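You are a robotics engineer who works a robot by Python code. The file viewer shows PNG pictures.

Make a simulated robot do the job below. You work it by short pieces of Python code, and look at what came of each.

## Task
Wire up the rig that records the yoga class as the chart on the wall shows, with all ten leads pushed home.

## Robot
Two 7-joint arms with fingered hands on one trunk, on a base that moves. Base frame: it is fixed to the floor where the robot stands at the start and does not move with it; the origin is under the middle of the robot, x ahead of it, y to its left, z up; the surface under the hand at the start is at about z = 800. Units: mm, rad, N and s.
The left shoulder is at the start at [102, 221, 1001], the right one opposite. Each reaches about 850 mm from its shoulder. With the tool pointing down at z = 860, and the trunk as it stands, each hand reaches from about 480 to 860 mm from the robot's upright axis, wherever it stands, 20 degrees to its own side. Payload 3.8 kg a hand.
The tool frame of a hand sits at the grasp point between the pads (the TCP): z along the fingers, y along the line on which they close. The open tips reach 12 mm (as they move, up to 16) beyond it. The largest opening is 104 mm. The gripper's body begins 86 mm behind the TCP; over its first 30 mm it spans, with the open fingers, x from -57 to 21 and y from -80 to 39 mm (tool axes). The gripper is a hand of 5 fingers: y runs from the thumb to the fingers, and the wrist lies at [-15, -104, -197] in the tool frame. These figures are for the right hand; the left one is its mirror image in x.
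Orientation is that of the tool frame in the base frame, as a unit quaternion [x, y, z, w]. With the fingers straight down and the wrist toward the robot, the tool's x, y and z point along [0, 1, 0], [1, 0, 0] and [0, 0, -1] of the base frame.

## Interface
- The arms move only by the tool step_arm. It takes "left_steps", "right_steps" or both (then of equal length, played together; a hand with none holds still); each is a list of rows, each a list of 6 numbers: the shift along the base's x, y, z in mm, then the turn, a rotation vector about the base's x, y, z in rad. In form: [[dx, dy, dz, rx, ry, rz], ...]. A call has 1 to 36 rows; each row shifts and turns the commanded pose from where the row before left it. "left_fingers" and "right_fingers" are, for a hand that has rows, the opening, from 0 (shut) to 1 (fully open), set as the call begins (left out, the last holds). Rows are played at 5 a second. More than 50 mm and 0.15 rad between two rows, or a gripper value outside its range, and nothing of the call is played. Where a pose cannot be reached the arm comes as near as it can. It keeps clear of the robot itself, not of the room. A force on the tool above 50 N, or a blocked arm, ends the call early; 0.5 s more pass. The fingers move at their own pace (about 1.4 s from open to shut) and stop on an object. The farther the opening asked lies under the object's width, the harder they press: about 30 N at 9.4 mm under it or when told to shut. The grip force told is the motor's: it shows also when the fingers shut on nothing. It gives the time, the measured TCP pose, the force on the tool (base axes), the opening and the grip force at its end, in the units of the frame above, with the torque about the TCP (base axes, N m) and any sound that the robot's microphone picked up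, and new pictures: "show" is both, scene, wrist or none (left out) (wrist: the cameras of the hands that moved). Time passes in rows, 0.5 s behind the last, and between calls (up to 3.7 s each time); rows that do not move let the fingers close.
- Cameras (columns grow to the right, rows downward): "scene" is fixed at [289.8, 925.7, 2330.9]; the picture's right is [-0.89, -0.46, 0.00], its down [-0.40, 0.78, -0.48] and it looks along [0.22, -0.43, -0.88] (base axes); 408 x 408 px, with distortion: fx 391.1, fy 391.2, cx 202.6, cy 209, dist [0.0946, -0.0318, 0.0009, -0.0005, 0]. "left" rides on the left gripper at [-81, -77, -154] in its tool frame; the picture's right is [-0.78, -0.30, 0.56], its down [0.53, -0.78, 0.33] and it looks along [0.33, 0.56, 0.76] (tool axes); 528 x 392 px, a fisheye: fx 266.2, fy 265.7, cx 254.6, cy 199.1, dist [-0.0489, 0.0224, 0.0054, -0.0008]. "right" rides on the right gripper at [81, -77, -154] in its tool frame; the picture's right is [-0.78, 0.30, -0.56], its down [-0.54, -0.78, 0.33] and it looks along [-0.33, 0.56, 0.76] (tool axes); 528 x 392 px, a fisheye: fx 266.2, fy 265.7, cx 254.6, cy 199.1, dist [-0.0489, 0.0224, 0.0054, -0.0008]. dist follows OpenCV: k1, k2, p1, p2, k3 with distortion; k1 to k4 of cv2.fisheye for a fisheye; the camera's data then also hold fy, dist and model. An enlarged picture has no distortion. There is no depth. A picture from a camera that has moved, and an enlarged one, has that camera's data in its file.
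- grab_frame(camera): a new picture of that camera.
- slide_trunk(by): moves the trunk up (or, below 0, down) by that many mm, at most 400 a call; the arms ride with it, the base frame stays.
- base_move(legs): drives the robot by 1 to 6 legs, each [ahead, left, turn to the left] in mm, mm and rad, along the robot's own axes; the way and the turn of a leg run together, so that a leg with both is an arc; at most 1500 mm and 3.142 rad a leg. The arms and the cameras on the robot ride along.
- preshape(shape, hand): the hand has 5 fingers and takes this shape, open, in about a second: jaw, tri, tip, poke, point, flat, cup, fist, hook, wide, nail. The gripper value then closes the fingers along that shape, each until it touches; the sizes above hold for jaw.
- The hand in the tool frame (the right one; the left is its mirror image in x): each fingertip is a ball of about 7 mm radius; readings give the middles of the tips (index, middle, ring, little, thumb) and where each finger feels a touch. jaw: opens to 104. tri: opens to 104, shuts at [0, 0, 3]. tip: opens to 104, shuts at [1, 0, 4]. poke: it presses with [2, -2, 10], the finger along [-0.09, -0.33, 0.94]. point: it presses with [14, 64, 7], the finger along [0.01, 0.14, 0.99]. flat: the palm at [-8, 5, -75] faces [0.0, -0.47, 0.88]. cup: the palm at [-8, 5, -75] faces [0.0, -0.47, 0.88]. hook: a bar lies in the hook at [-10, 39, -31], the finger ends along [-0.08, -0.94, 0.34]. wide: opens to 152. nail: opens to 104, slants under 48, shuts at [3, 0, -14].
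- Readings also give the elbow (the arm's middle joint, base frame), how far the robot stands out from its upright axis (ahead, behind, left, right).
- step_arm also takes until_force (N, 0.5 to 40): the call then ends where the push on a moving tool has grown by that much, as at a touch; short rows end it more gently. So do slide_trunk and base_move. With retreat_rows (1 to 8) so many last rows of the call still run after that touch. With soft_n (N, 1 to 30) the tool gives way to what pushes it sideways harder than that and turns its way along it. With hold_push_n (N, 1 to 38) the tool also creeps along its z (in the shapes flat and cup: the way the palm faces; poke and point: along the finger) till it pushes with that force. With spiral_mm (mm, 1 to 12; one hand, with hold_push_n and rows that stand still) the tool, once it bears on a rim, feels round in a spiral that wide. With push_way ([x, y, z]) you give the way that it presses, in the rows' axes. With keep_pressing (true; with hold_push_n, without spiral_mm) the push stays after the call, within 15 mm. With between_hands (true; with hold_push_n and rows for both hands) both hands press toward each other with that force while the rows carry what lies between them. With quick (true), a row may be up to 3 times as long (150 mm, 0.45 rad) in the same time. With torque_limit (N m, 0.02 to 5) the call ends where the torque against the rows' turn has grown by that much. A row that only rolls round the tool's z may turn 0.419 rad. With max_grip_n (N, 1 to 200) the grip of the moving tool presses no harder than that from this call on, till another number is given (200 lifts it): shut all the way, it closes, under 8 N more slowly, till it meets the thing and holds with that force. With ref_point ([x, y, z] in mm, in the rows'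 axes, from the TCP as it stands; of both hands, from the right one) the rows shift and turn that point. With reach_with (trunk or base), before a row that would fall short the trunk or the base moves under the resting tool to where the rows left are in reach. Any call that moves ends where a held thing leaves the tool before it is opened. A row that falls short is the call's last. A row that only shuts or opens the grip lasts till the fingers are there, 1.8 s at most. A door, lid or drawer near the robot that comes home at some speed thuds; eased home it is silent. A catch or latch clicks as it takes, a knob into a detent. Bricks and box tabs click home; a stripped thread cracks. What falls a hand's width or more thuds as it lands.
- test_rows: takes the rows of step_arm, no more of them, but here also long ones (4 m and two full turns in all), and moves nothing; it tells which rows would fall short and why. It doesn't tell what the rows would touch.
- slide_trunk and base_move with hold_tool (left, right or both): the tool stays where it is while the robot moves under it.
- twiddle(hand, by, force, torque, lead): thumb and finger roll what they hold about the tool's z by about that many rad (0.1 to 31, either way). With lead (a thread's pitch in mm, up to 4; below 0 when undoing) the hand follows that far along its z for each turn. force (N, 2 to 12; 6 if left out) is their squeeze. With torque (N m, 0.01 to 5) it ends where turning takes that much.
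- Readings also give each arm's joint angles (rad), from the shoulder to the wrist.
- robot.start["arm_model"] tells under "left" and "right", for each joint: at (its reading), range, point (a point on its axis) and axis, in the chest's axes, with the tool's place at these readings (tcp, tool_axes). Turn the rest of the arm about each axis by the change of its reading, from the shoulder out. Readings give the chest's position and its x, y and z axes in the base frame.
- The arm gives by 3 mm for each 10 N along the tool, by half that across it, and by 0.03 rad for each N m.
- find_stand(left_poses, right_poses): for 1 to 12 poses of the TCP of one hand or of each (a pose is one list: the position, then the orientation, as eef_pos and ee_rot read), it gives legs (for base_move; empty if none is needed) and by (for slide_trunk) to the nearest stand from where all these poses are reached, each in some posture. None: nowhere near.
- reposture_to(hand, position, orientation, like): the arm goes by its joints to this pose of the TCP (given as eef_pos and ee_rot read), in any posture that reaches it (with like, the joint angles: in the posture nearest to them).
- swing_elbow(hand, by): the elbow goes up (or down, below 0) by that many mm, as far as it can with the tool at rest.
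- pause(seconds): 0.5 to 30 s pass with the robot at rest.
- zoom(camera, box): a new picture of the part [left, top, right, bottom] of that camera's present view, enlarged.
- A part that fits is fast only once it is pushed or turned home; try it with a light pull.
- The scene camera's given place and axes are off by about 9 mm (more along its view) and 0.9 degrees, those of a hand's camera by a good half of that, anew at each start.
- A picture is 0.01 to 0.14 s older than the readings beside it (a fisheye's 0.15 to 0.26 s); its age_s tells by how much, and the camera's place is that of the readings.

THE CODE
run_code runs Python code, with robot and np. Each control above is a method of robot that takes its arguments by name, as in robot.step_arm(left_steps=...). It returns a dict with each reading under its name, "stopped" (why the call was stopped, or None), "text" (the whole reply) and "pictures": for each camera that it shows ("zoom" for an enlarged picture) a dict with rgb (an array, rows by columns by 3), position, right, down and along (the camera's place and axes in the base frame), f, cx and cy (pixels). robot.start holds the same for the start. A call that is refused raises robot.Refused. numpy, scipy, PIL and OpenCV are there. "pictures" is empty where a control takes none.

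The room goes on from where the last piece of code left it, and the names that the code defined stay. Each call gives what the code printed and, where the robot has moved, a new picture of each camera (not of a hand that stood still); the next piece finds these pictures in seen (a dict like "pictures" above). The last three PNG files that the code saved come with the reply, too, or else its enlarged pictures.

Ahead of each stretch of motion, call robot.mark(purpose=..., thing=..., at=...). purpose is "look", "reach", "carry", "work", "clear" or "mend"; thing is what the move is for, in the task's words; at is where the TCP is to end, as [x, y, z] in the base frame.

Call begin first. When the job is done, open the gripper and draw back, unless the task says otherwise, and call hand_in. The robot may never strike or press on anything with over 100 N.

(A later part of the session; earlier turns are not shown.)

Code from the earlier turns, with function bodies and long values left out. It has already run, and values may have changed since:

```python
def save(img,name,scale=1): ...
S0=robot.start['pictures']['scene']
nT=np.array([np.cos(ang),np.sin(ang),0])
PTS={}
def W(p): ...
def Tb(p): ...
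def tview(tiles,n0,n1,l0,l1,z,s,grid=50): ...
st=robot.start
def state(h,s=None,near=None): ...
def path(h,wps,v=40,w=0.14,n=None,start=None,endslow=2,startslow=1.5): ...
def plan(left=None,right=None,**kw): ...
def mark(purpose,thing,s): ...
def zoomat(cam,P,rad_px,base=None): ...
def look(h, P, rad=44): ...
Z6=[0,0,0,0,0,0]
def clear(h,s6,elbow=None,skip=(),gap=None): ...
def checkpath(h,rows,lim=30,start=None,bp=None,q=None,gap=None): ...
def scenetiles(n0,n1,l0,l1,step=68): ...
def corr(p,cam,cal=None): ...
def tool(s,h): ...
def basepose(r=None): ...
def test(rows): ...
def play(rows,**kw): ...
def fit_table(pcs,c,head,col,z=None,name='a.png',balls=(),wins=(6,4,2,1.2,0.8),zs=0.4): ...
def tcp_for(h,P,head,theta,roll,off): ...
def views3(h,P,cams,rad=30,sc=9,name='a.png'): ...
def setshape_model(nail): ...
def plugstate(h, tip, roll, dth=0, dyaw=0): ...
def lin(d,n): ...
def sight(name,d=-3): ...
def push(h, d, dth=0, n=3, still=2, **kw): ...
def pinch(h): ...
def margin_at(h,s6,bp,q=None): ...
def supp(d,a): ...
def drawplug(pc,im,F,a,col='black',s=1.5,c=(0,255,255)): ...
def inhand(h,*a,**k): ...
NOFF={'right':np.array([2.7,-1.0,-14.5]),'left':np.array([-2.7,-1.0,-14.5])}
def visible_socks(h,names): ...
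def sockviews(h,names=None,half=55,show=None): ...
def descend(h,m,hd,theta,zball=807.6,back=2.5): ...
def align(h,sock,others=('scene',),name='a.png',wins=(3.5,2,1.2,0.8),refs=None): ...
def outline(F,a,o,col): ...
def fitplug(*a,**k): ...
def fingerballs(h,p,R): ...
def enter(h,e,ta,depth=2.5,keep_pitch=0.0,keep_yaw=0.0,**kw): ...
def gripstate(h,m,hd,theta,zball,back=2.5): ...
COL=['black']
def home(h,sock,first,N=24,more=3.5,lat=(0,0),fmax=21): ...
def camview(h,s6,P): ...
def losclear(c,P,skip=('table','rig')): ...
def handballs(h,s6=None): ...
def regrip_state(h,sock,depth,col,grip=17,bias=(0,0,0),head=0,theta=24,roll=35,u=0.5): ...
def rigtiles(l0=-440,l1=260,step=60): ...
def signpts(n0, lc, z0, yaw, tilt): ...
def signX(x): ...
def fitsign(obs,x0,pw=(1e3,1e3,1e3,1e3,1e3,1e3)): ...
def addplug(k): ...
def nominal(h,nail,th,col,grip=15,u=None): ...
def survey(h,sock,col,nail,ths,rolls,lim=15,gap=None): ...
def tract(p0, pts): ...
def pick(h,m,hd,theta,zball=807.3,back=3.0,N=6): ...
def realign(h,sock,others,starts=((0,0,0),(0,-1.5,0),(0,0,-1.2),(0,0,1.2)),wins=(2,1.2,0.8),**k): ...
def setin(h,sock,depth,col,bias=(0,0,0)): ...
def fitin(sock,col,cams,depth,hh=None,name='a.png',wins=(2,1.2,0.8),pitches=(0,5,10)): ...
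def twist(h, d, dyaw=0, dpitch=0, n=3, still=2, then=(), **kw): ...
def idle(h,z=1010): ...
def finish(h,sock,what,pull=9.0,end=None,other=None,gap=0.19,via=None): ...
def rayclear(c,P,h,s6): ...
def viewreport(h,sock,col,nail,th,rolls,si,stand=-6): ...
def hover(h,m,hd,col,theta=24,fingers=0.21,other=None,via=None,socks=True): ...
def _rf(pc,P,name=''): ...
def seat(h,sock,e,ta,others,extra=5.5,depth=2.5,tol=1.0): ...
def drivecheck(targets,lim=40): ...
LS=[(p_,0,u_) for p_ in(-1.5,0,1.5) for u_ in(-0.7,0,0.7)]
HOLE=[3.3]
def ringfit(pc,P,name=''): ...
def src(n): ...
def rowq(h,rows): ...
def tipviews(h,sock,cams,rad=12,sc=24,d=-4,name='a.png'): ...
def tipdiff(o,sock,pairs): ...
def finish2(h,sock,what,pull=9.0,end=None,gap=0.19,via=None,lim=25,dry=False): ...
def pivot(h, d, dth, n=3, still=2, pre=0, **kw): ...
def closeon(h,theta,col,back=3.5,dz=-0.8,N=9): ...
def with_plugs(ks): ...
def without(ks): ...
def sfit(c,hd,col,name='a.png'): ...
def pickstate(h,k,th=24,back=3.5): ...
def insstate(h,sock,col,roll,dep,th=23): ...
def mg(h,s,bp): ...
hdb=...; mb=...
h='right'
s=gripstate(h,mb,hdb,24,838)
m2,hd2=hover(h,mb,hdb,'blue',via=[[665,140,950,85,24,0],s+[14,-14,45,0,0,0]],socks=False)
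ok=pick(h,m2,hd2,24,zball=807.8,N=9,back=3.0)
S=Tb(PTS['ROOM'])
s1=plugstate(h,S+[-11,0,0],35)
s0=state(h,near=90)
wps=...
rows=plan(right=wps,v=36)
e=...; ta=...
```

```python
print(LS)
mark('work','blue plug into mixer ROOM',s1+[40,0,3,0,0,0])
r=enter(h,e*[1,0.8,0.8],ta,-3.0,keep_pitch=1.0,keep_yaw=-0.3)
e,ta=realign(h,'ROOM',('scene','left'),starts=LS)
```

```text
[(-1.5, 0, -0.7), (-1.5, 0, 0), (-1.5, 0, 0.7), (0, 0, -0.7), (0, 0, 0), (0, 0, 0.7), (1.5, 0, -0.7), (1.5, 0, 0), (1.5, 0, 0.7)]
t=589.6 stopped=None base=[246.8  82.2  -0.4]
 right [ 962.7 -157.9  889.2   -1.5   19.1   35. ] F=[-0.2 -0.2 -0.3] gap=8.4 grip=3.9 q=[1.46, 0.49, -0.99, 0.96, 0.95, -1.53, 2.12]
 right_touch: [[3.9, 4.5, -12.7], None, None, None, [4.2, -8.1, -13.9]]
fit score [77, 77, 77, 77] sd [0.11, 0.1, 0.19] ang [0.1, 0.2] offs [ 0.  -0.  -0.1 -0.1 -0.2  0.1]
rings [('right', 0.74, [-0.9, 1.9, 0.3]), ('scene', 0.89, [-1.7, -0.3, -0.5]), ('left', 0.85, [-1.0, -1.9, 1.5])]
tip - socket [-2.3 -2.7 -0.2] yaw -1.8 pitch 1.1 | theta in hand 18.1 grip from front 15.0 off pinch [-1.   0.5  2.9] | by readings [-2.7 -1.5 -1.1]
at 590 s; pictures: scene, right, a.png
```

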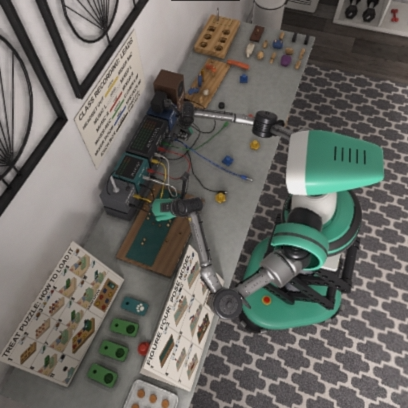

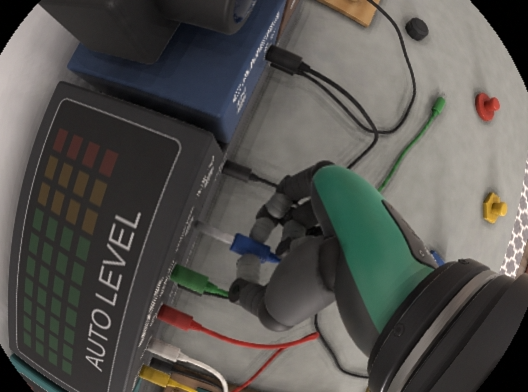

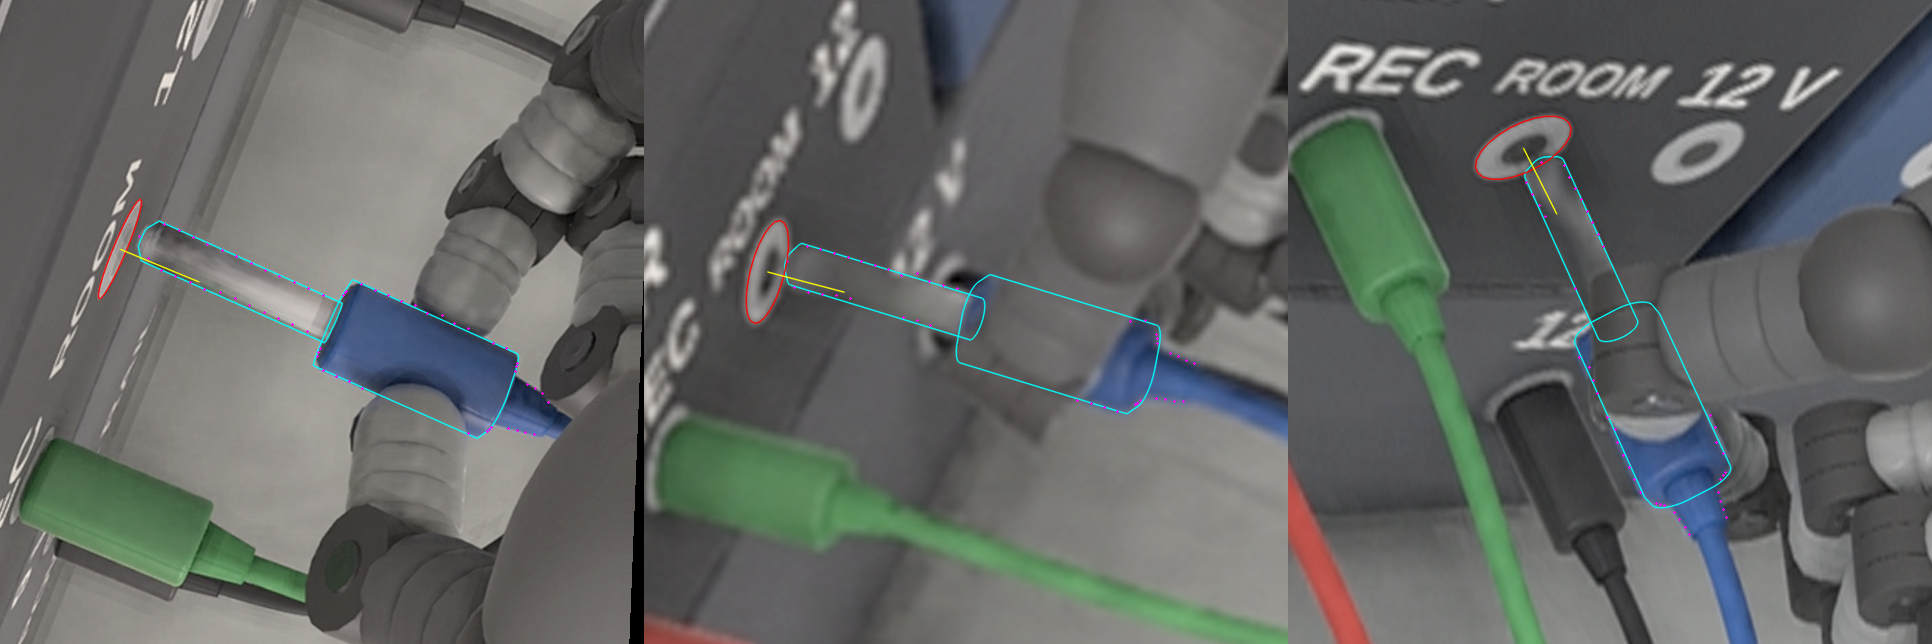

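```python
r=enter(h,e*[1,0.9,0.9],ta,-1.2,keep_pitch=0.8,keep_yaw=-0.3)
e,ta=realign(h,'ROOM',('scene','left'),starts=LS)
```

```text
t=591.0 stopped=None base=[246.8  82.2  -0.4]
 right [ 964.2 -157.6  889.9   -0.2   19.    34.9] F=[-0.4 -0.1 -0.1] gap=8.4 grip=4.3 q=[1.46, 0.49, -0.99, 0.94, 0.95, -1.52, 2.09]
 right_touch: [[2.8, 5.2, -13.1], None, None, None, [4.1, -7.8, -14.2]]
fit score [72, 72, 72, 72] sd [0.11, 0.1, 0.2] ang [0.1, 0.2] offs [ 0.  -0.  -0.2 -0.2 -0.2  0.2]
rings [('right', 0.7, [-0.7, 0.9, 0.1]), ('scene', 0.81, [-1.7, -0.4, -0.4]), ('left', 0.87, [-1.0, -1.9, 1.4])]
tip - socket [-0.9 -0.7  0.6] yaw -0.6 pitch 1.3 | theta in hand 18.0 grip from front 14.9 off pinch [-1.   0.5  3. ] | by readings [-1.1 -0.2 -0.3]
at 591 s; pictures: scene, a.png
```

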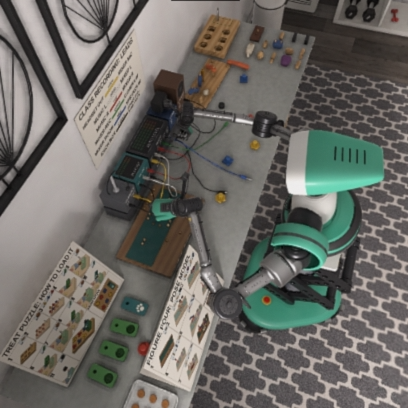

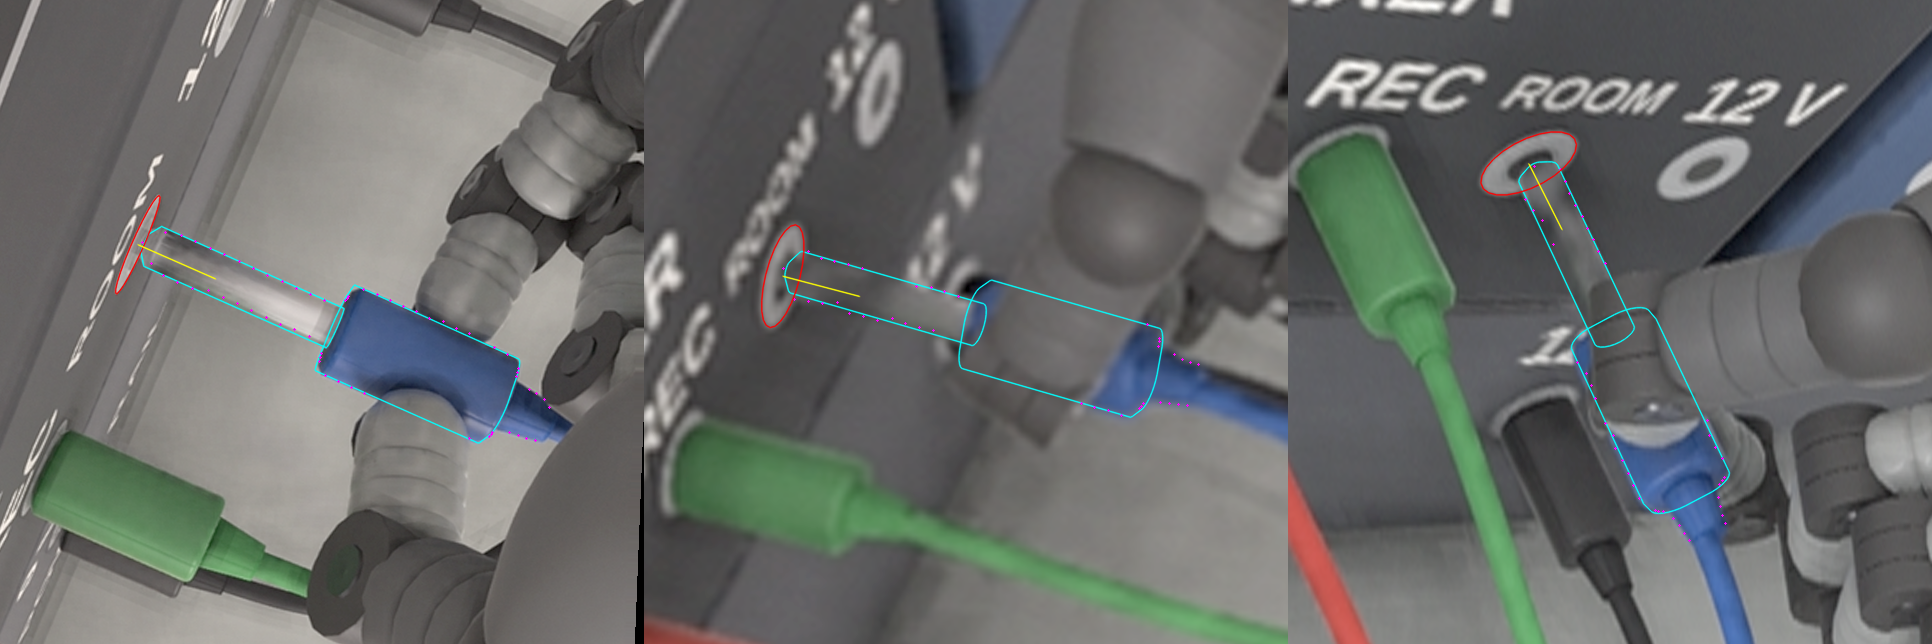

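```python
print(test({'right_steps':lin([37,0,0],12)}))
r=play({'right_steps':lin([0.2,0.6,-0.5],1)+lin([9.5,0,0.2],4)+[Z6]*2})
e,ta=realign(h,'ROOM',('scene','left'),starts=LS)
```

```text
test [12] ['every row is in reach']
True
t=592.5 stopped=None base=[246.8  82.2  -0.4]
 right [ 971.6 -156.5  889.6   -0.3   19.    34.9] F=[ 0.3 -0.3  0.2] gap=7.9 grip=4.4 q=[1.48, 0.44, -0.99, 0.86, 0.94, -1.5, 2.06]
 right_touch: [[3.2, 5.6, -13.4], None, None, None, [2.8, -7.4, -13.7]]
fit score [59, 58, 58, 58] sd [0.28, 0.34, 0.41] ang [0.2, 0.3] offs [ 0.2 -0.4 -0.  -0.1 -0.2  0.1]
rings [('right', 0.61, [-0.7, 0.9, 0.1]), ('scene', 0.81, [-1.6, -0.5, -0.3]), ('left', 0.85, [-1.0, -2.1, 1.6])]
tip - socket [ 8.3 -0.5  0.2] yaw -1.1 pitch 2.8 | theta in hand 16.4 grip from front 14.6 off pinch [-1.5  1.1  5. ] | by readings [ 5.5  1.  -1.1]
at 593 s; pictures: scene, right, a.png
```

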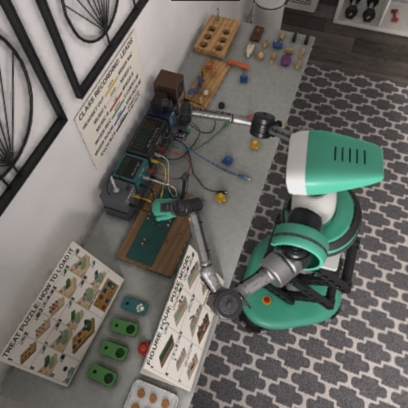

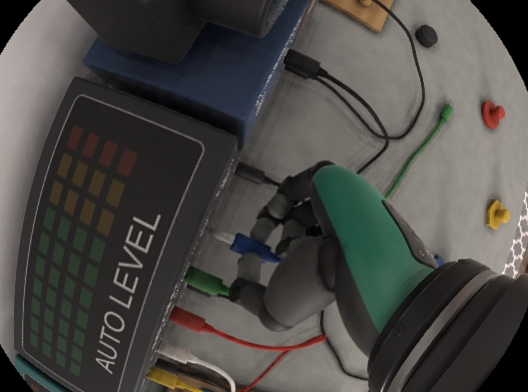

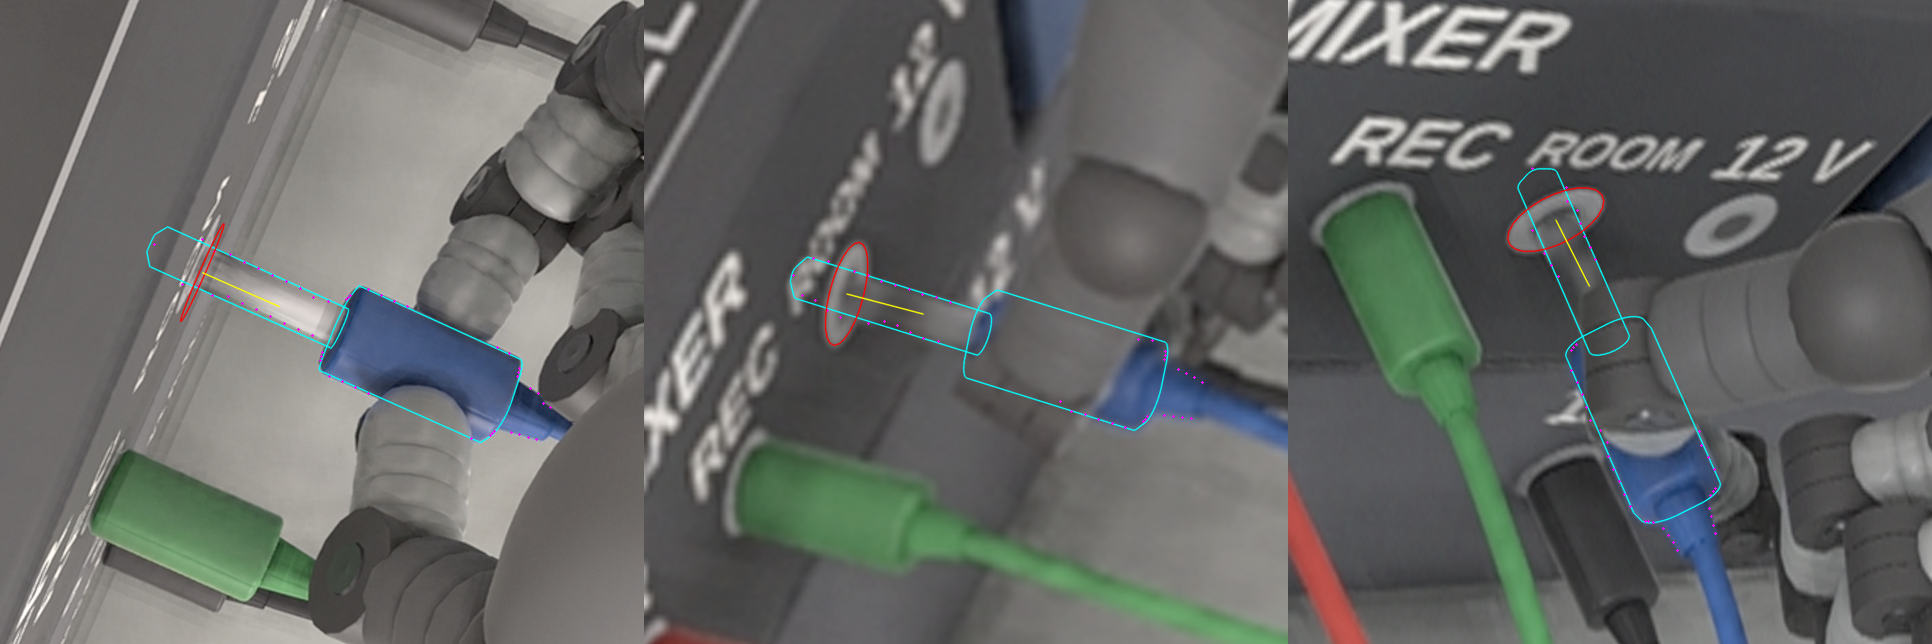

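```python
r=twist(h,[7,-0.4,1.6],dyaw=0.5,dpitch=-1.5,n=3,then=lin([19.3,0,0],7),right_fingers=0.0,max_grip_n=24)
print('pinch-S',pinch(h)-S,r.get('heard'))
views3(h,PTS['ROOM']-10*nT,('right','scene','left'))
```

```text
t=595.1 stopped=None base=[246.7  82.2  -0.4]
 right [ 996.4 -158.1  890.7   -1.5   16.8   34.9] F=[-16.1   1.6  -1.8] gap=6.8 grip=23.6 q=[1.64, 0.19, -1.0, 0.32, 0.94, -1.4, 1.84]
 right_touch: [[2.6, 5.9, -11.2], None, None, None, [2.0, -7.1, -13.0]]
 heard: snap
pinch-S [-15.1  -1.9   2.1] snap
at 595 s; pictures: scene, right, a.png
```

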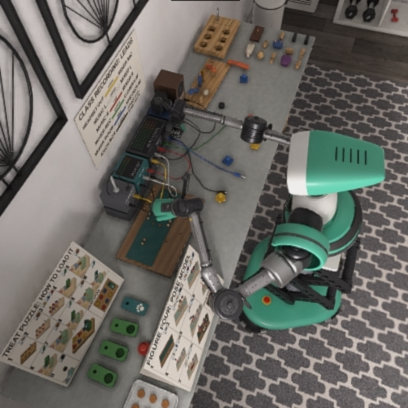

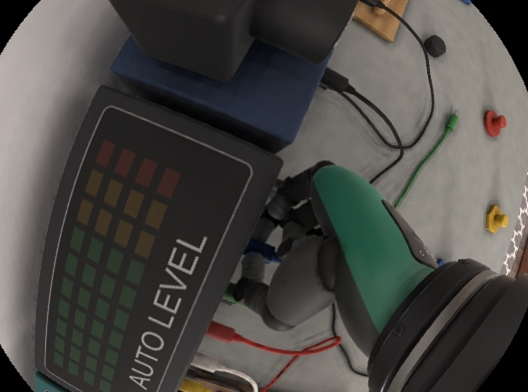

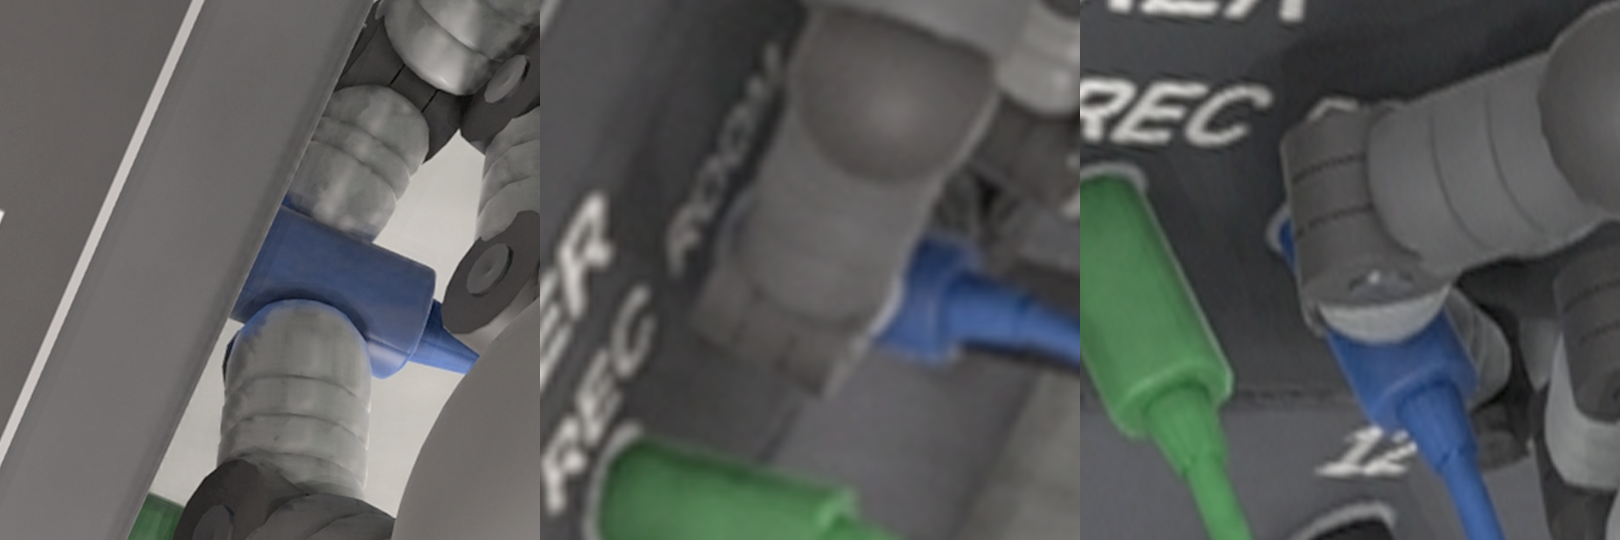

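```python
pc=corr(zoomat('scene',W([700,-30,806]),22,S0),'scene'); pl=corr(look('left',W([700,-20,806]),50),'left')
save(np.hstack([tview([pc],620,800,-100,60,804,4,grid=20),tview([pl],620,800,-100,60,804,4,grid=20)]),'b.png')
mA,hdA=fit_table([pc],(671,-27),193,'black')
setshape_model(True)
for hd_ in (175,185):
    s=tcp_for('right',[714,-17,807.3],hd_,12,0,NOFF['right']); print(hd_,margin_at('right',s,basepose()),{k:v for k,v in clear('right',s,gap=15).items() if v[0]<40})
sx=insstate('right','X12','black',35,9.5,th=20); print([(b,mg('right',sx,b)) for b in ((247,82),(288,40),(288,0),(288,-60),(288,-120))])
```

```text
fit score [29] sd [0.14, 0.28, 0.44] ang [0.6, 0.8] offs [-0.  0.]
plug centre [668.8 -22.9 806.3] heading 192.6 pitch -0.1
175 (0.9, [1.42, 0.82, -1.5, 1.61, 1.96, -1.07, -0.83], [514.0, -335.0, 1041.0]) {'table': (0.4, 'tip'), 'board': (14.7, 'mPIP'), 'kY1': (16.0, 'iDIP'), 'kY1h': (28.0, 'iDIP')}
185 (0.81, [1.42, 0.75, -1.48, 1.52, 2.0, -1.2, -0.99], [526.0, -320.0, 1038.0]) {'table': (0.4, 'tip'), 'board': (12.4, 'mPIP'), 'kY1': (10.4, 'iDIP'), 'kY1h': (22.3, 'iDIP')}
[((247, 82), 0.57), ((288, 40), 0.74), ((288, 0), 0.68), ((288, -60), 0.59), ((288, -120), 0.55)]
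at 595 s; pictures: b.png, a.png
```

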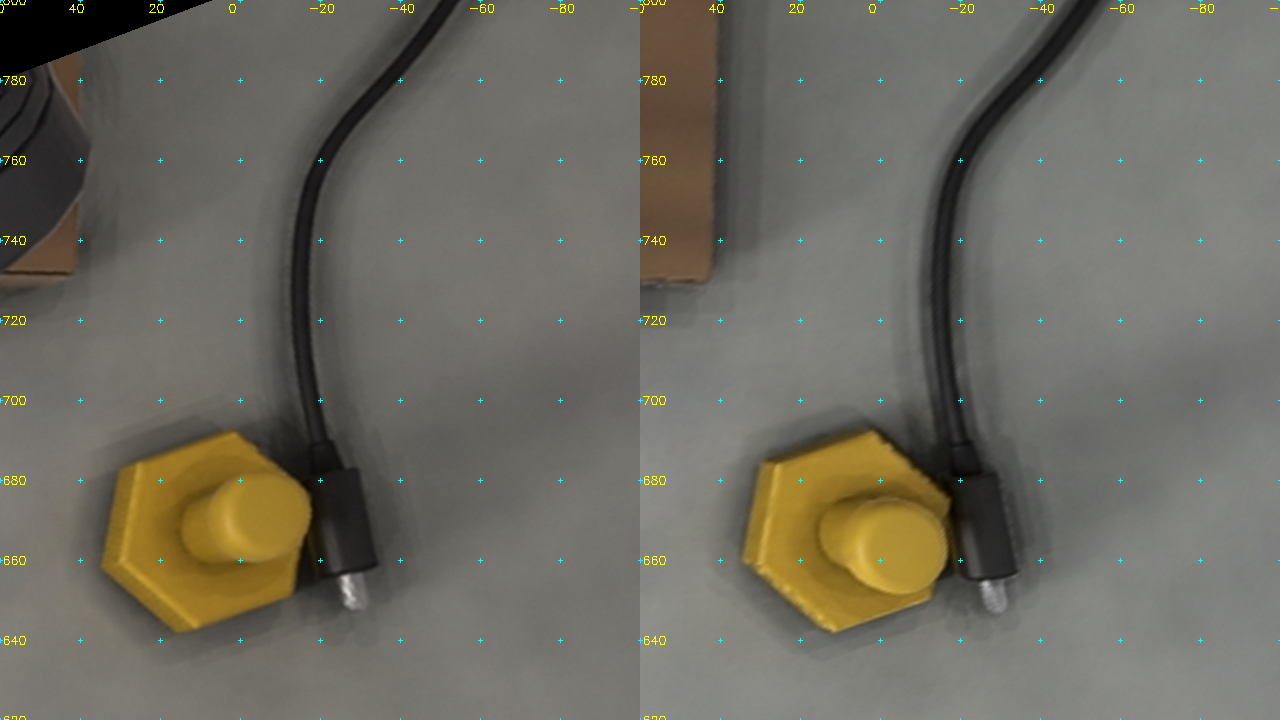

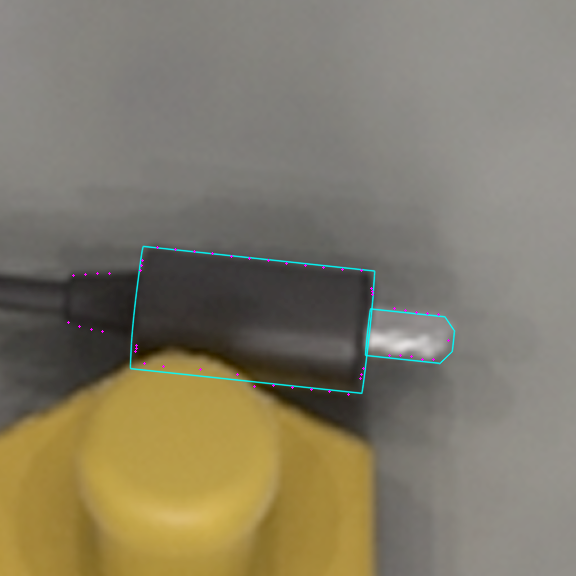

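```python
CP=np.array([710,-16.5,807.3]); sC=tcp_for('right',CP,178,14,0,NOFF['right'])
end=sC+[0,0,32,0,0,0]
via=[[850,-130,985,65,20,15],end+[25,-20,75,-28,2,0]]
x=finish2(h,'ROOM','blue plug in mixer ROOM',end=end,via=via,dry=True,lim=30)
x=finish2(h,'ROOM','blue plug in mixer ROOM',pull=8.5,gap=0.17,end=end,via=via,lim=30)
print(x is None)
pr=corr(look(h,W([700,-20,805]),75),h)
save(tview([pr],630,760,-70,40,804.5,5,grid=10),'a.png')
views3(h,PTS['ROOM']-10*nT,('scene','left'),name='b.png'); print(pinch(h))
```

```text
right rows 27 joint margin 0.34 {'rig': (5.5, 'tIP', 1), 'cam': (19.8, 'iPIP', 1), 'kY1': (26.5, 'tip', 27), 'kY1h': (22.6, 'iDIP', 27), 'pREC': (12.0, 'ttip', 1)}
test [27] ['every row is in reach']
t=596.1 stopped=None base=[247.1  82.2  -0.2]
 right [ 994.8 -155.5  891.4   -0.7   16.9   35. ] F=[ 5.8 -0.6 -0.3] gap=6.7 grip=24.2 q=[1.59, 0.28, -0.99, 0.52, 0.93, -1.45, 1.91]
 right_touch: [[2.8, 6.6, -12.5], None, None, None, [3.8, -6.5, -14.4]]
right rows 27 joint margin 0.35 {'rig': (7.0, 'iDIP', 1), 'cam': (21.8, 'iPIP', 1), 'kY1': (26.5, 'tip', 27), 'kY1h': (22.6, 'iDIP', 27), 'pREC': (10.0, 'ttip', 1)}
test [27] ['every row is in reach']
t=603.1 stopped=None base=[246.8  82.2  -0.4]
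 right [706.3 -16.  824.1 178.2  14.1  -0.2] F=[ 0.4 -0.3 -0.1] gap=18.6 grip=0.0 q=[1.09, 0.73, -0.98, 1.63, 1.72, -1.4, -0.75]
True
[707.6 -16.  838.9]
at 603 s; pictures: scene, right, a.png, b.png
```

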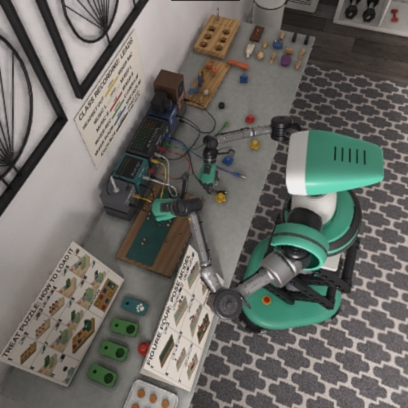

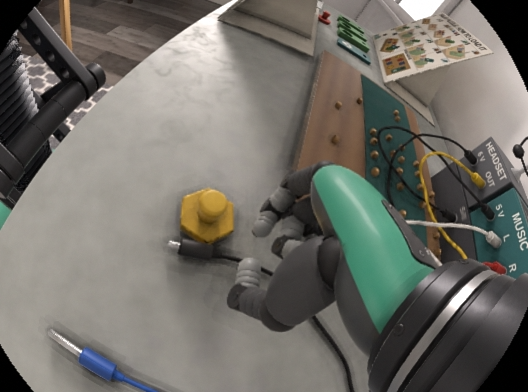

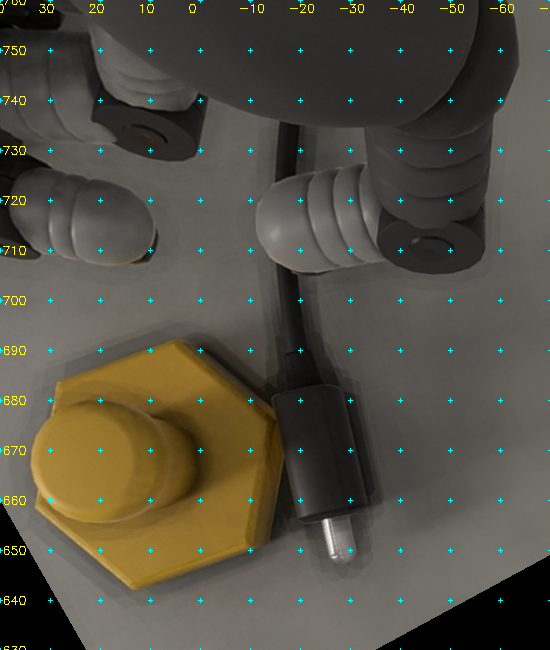

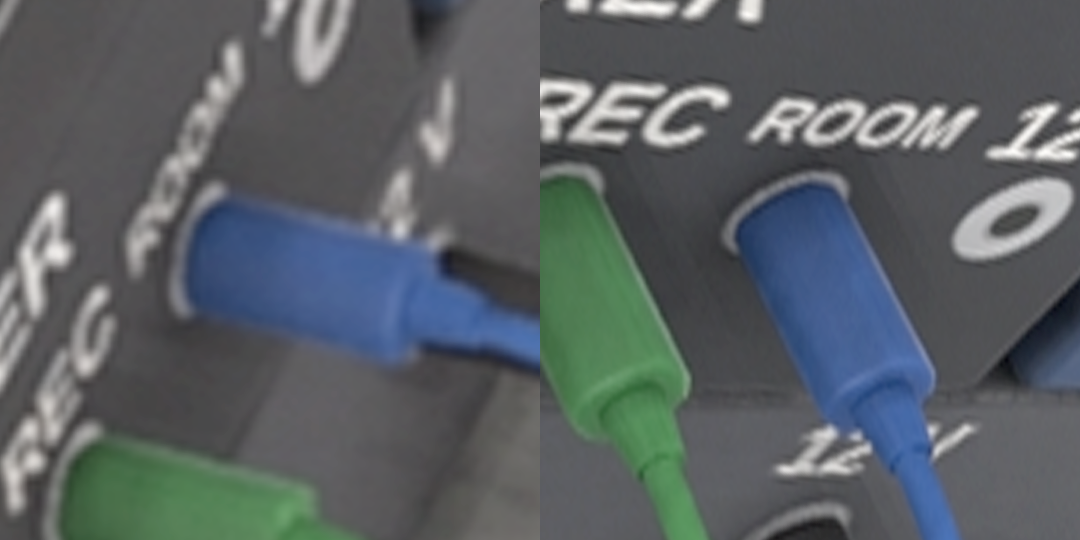

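```python
mark('mend','black 12 V lead: draw its plug clear of the yellow knob',sC+[28,-62,0,0,0,0])
d=np.array([708.5,-17.5,807.8])-pinch(h)
r=play({'right_steps':lin([d[0],d[1],d[2]*0.35],1)+lin([0,0,d[2]*0.5],1)+lin([0,0,d[2]*0.15],2)+[Z6]})
print(pinch(h))
if r['right_force'][2]<8:
    r=play({'right_steps':[Z6]*4},right_fingers=0.0,max_grip_n=5)
    print(r['right_fingertips'][0],r['right_fingertips'][4],pinch(h))
pr=corr(look(h,W([700,-20,805]),75),h)
save(tview([pr],630,760,-70,40,804.5,5,grid=10),'a.png')
```

```text
t=604.2 stopped=None base=[246.8  82.2  -0.4]
 right [705.3 -16.7 793.7 178.1  14.1  -0. ] F=[ 0.3 -0.   1. ] gap=18.6 grip=0.2 q=[1.05, 0.72, -0.99, 1.59, 1.69, -1.36, -0.8]
[706.6 -16.7 808.5]
t=606.3 stopped=None base=[246.8  82.2  -0.4]
 right [704.8 -17.1 793.7 178.1  14.1  -0. ] F=[ 0.3 -0.2  1. ] gap=0.2 grip=4.7 q=[1.05, 0.72, -0.99, 1.59, 1.69, -1.36, -0.8]
 right_touch: [None, None, None, None, [-1.0, -4.4, -6.9]]
[5.1, 3.7, -12.8] [3.4, -8.7, -15.3] [704.  -19.6 808.4]
at 606 s; pictures: scene, right, a.png
```

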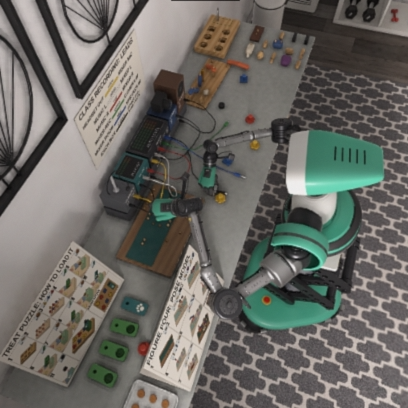

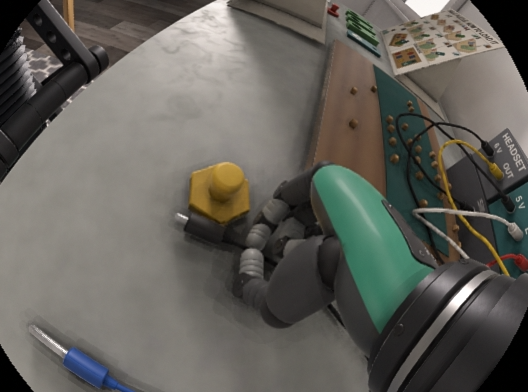

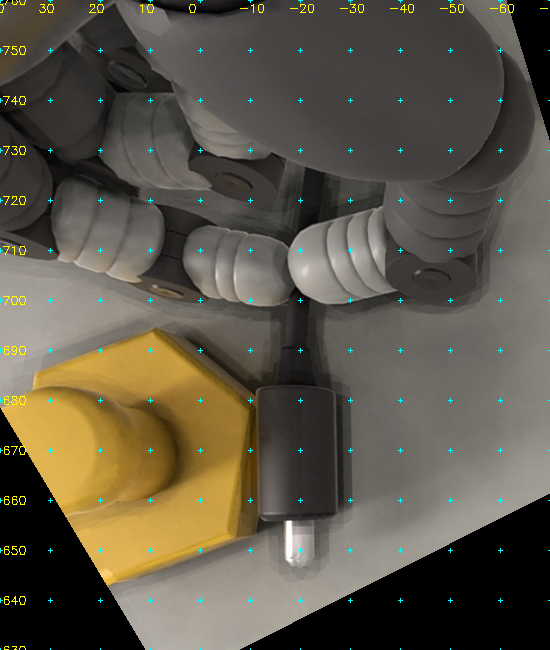

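```python
d=np.array([24,-64,0.])
r=play({'right_steps':lin([0,-6,0],1)+lin([4,-14,0],1)+lin([16,-36,0],2)+lin([4,-8,0],1)+[Z6]})
pr=corr(look(h,W([700,-60,805]),100),h)
save(tview([pr],620,780,-150,40,804.5,4,grid=10),'a.png'); print(pinch(h))
```

```text
t=607.7 stopped=None base=[246.8  82.2  -0.2]
 right [728.8 -81.6 792.2 178.1  14.1  -0.1] F=[0.1 0.8 1.4] gap=0.2 grip=2.5 q=[1.05, 0.77, -0.94, 1.46, 1.75, -1.45, -0.96]
 right_touch: [None, None, None, None, [-0.7, -3.9, -7.3]]
[728.6 -84.8 805.8]
at 608 s; pictures: scene, right, a.png
```

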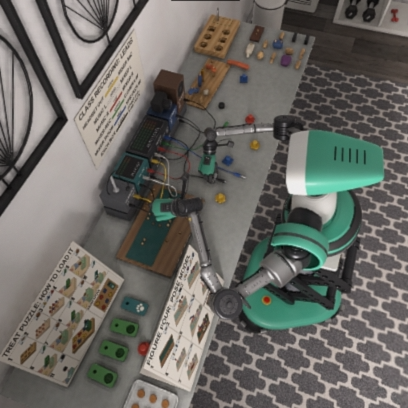

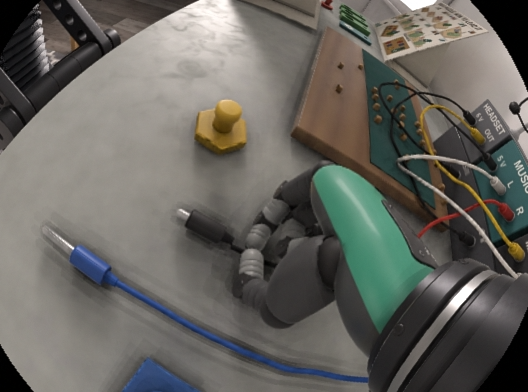

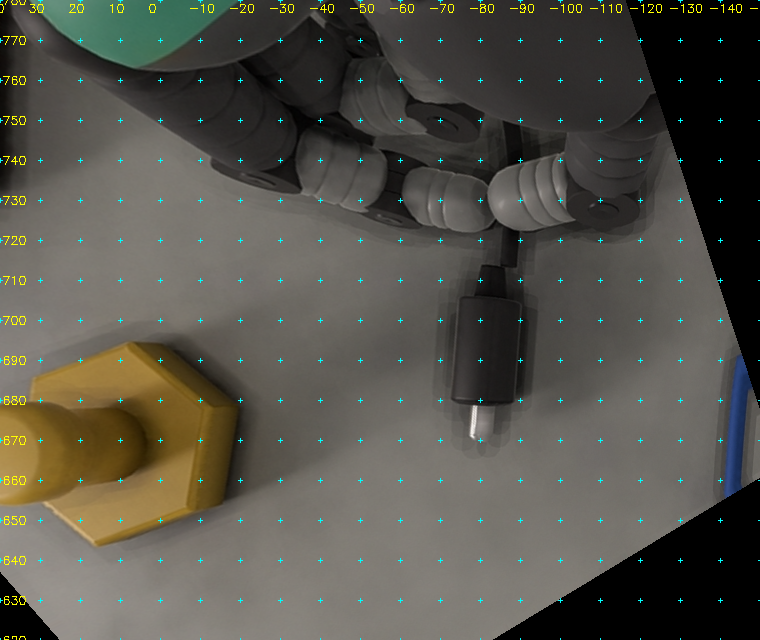

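```python
mA=np.array([692,-80,806.3]); s=gripstate(h,mA,178,24,822,3.0); s0=state(h,near=178)
rows=[Z6]*2+path(h,[s0+[0,0,8,0,2,0],s],v=20)+[Z6]
mark('reach','black 12 V lead, second plug',gripstate(h,mA,178,24,807.3,3.0))
r=play({'right_steps':rows},right_fingers=0.21)
pc=look(h,W(mA),44); p,R=tool(st,h); COL[0]='black'
m2,hd2=fit_table([corr(pc,h)],mA[:2],178,'black',balls=fingerballs(h,p,R))
```

```text
t=610.2 stopped=None base=[246.8  82.2  -0.4]
 right [691.6 -79.3 807.7 177.9  23.8  -0. ] F=[0.1 0.6 0.2] gap=22.4 grip=0.0 q=[1.06, 0.79, -0.96, 1.49, 1.85, -1.54, -0.86]
fit score [7] sd [0.2, 0.24, 0.48] ang [0.7, 1.2] offs [-0. -0.]
plug centre [695.9 -84.7 806.3] heading 170.9 pitch 0.1
at 610 s; pictures: scene, right, a.png
```

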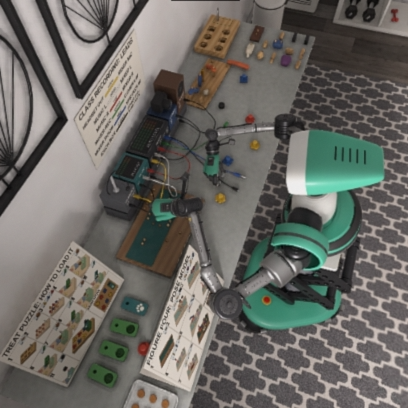

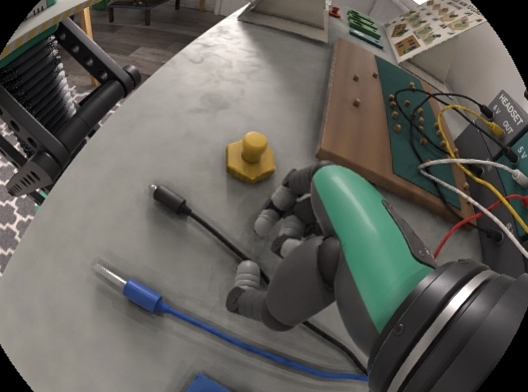

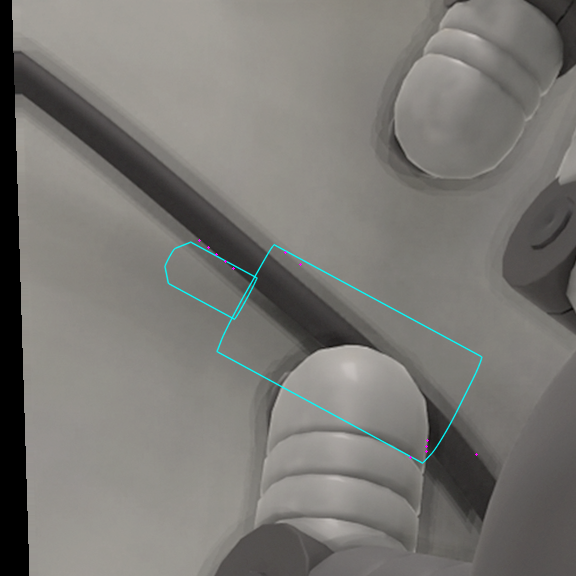

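```python
pr=corr(look(h,W([630,-65,806]),70),h); ps=corr(zoomat('scene',W([640,-70,806]),30,S0),'scene')
save(np.hstack([tview([pr],570,720,-170,40,806,3.5,grid=20),tview([ps],570,720,-170,40,806,3.5,grid=20)]),'b.png')
```

```text
at 610 s; pictures: b.png
```

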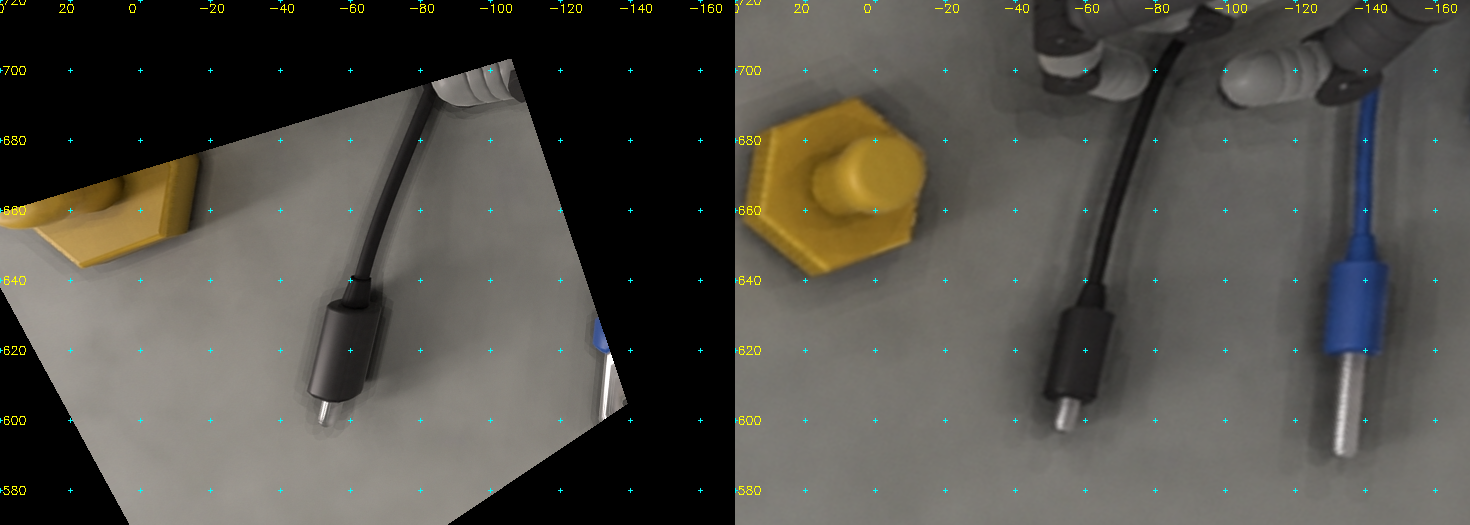

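```python
mA,hdA=fit_table([ps],(619,-58),165,'black')
s=gripstate(h,mA,hdA,24,807.3,3.0); print({k:v for k,v in clear(h,s,gap=22).items() if v[0]<30},margin_at(h,s,basepose()))
mark('reach','black 12 V lead, second plug',s)
s=gripstate(h,mA,hdA,24,832,3.0); s0=state(h,near=178)
rows=plan(right=[[s0[0]-15,s0[1]+3,s[2]+2,175,24,0],s],v=30); checkpath(h,rows['right_steps'],gap=22,lim=25)
if test(rows):
    r=play(rows)
    pc=look(h,W(mA),44); p,R=tool(st,h)
    m2,hd2=fit_table([corr(pc,h)],mA[:2],hdA,'black',balls=fingerballs(h,p,R))
```

```text
fit score [29] sd [0.14, 0.3, 0.47] ang [0.7, 1.1] offs [0. 0.]
plug centre [618.6 -58.1 806.3] heading 167.8 pitch 0.4
{'table': (0.4, 'tip'), 'kY1': (5.0, 'mPIP'), 'kY1h': (10.2, 'iPIP')} (0.61, [1.59, 1.1, -1.8, 1.9, 2.16, -0.96, -0.76], [460.0, -388.0, 1078.0])
right rows 5 joint margin 0.49 {'table': (21.2, 'tip', 1), 'kY1': (20.1, 'iDIP', 4), 'kY1h': (11.0, 'iPIP', 4)}
test [5] ['every row is in reach']
t=611.8 stopped=None base=[246.8  82.2  -0.4]
 right [620.  -56.3 821.  168.1  24.1   0.1] F=[0.4 0.2 0. ] gap=22.4 grip=0.0 q=[0.88, 1.03, -0.9, 1.92, 1.84, -1.29, -0.57]
fit score [30] sd [0.12, 0.19, 0.45] ang [0.4, 1.0] offs [ 0. -0.]
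plug centre [620.8 -60.3 806.5] heading 167.4 pitch -0.7
at 612 s; pictures: scene, right, a.png
```

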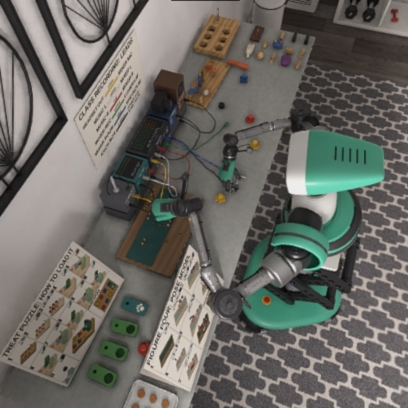

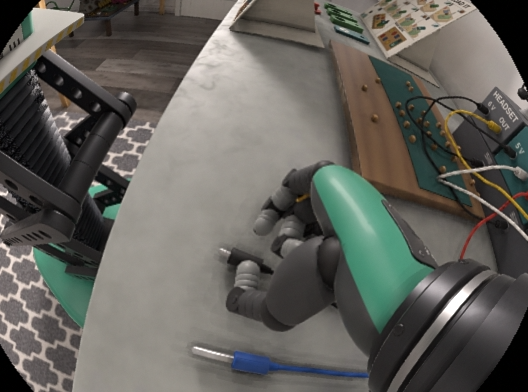

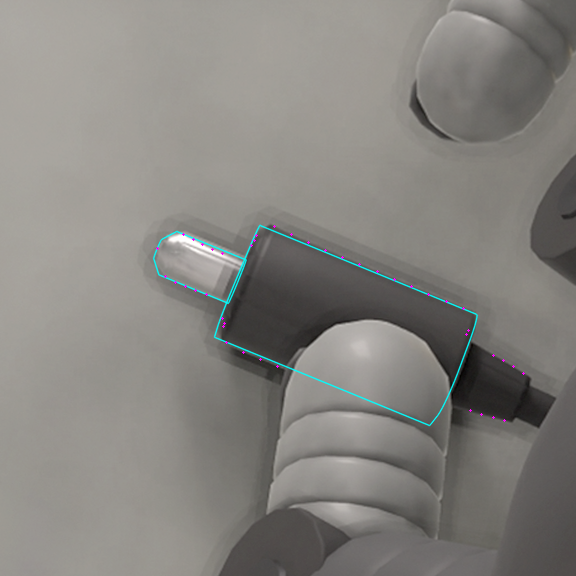

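```python
ok=pick(h,m2+[-0.2,-0.8,0],hd2,24,zball=807.8,N=9,back=3.0); print(ok)
if ok: _=inhand(h,'black',('scene',))
```

```text
t=613.3 stopped=None base=[246.8  82.2  -0.4]
 right [619.7 -59.5 793.1 167.2  24.    0. ] F=[-0.3 -1.1  5.6] gap=22.9 grip=0.1 q=[0.87, 1.03, -0.95, 1.9, 1.83, -1.24, -0.62]
 right_touch: [[-3.0, 21.9, -8.3], None, None, None, [-0.6, -21.8, -7.9]]
pinch [623.3 -61.  807.3] want [620.6 -61.1 806.5]
t=614.0 stopped=None base=[246.8  82.2  -0.4]
 right [620.  -59.4 793.5 167.   24.    0.1] F=[-0.6 -0.3  5.1] gap=21.4 grip=0.2 q=[0.87, 1.03, -0.95, 1.9, 1.83, -1.24, -0.61]
 right_touch: [[-3.5, 18.9, -8.2], None, None, None, [-0.6, -21.0, -7.1]]
t=615.1 stopped=None base=[246.8  82.2  -0.2]
 right [619.4 -59.6 793.2 167.2  24.    0. ] F=[-0.1 -0.   4. ] gap=10.6 grip=6.7 q=[0.86, 1.04, -0.95, 1.9, 1.83, -1.23, -0.62]
 right_touch: [[3.3, 5.4, -14.5], None, None, None, [2.4, -9.0, -14.9]]
tips [4.1, 9.8, -15.0] [2.7, -14.3, -16.3] pinch [622.1 -62.5 808.9]
True
fit score [54, 53, 53, 53] sd [0.1, 0.25, 0.57] ang [0.2, 0.5] offs [0.  0.  1.2 1.6]
t 615.1 front in tool [18.1 -3.  -7.5] theta 22.4 yaw -2.0 grip from front 16.7 axis off pinch [-0.7 -0.2  1.8] tip [597.  -57.8 808.4] axis [-0.981, 0.189, 0.03]
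at 615 s; pictures: scene, right, a.png
```

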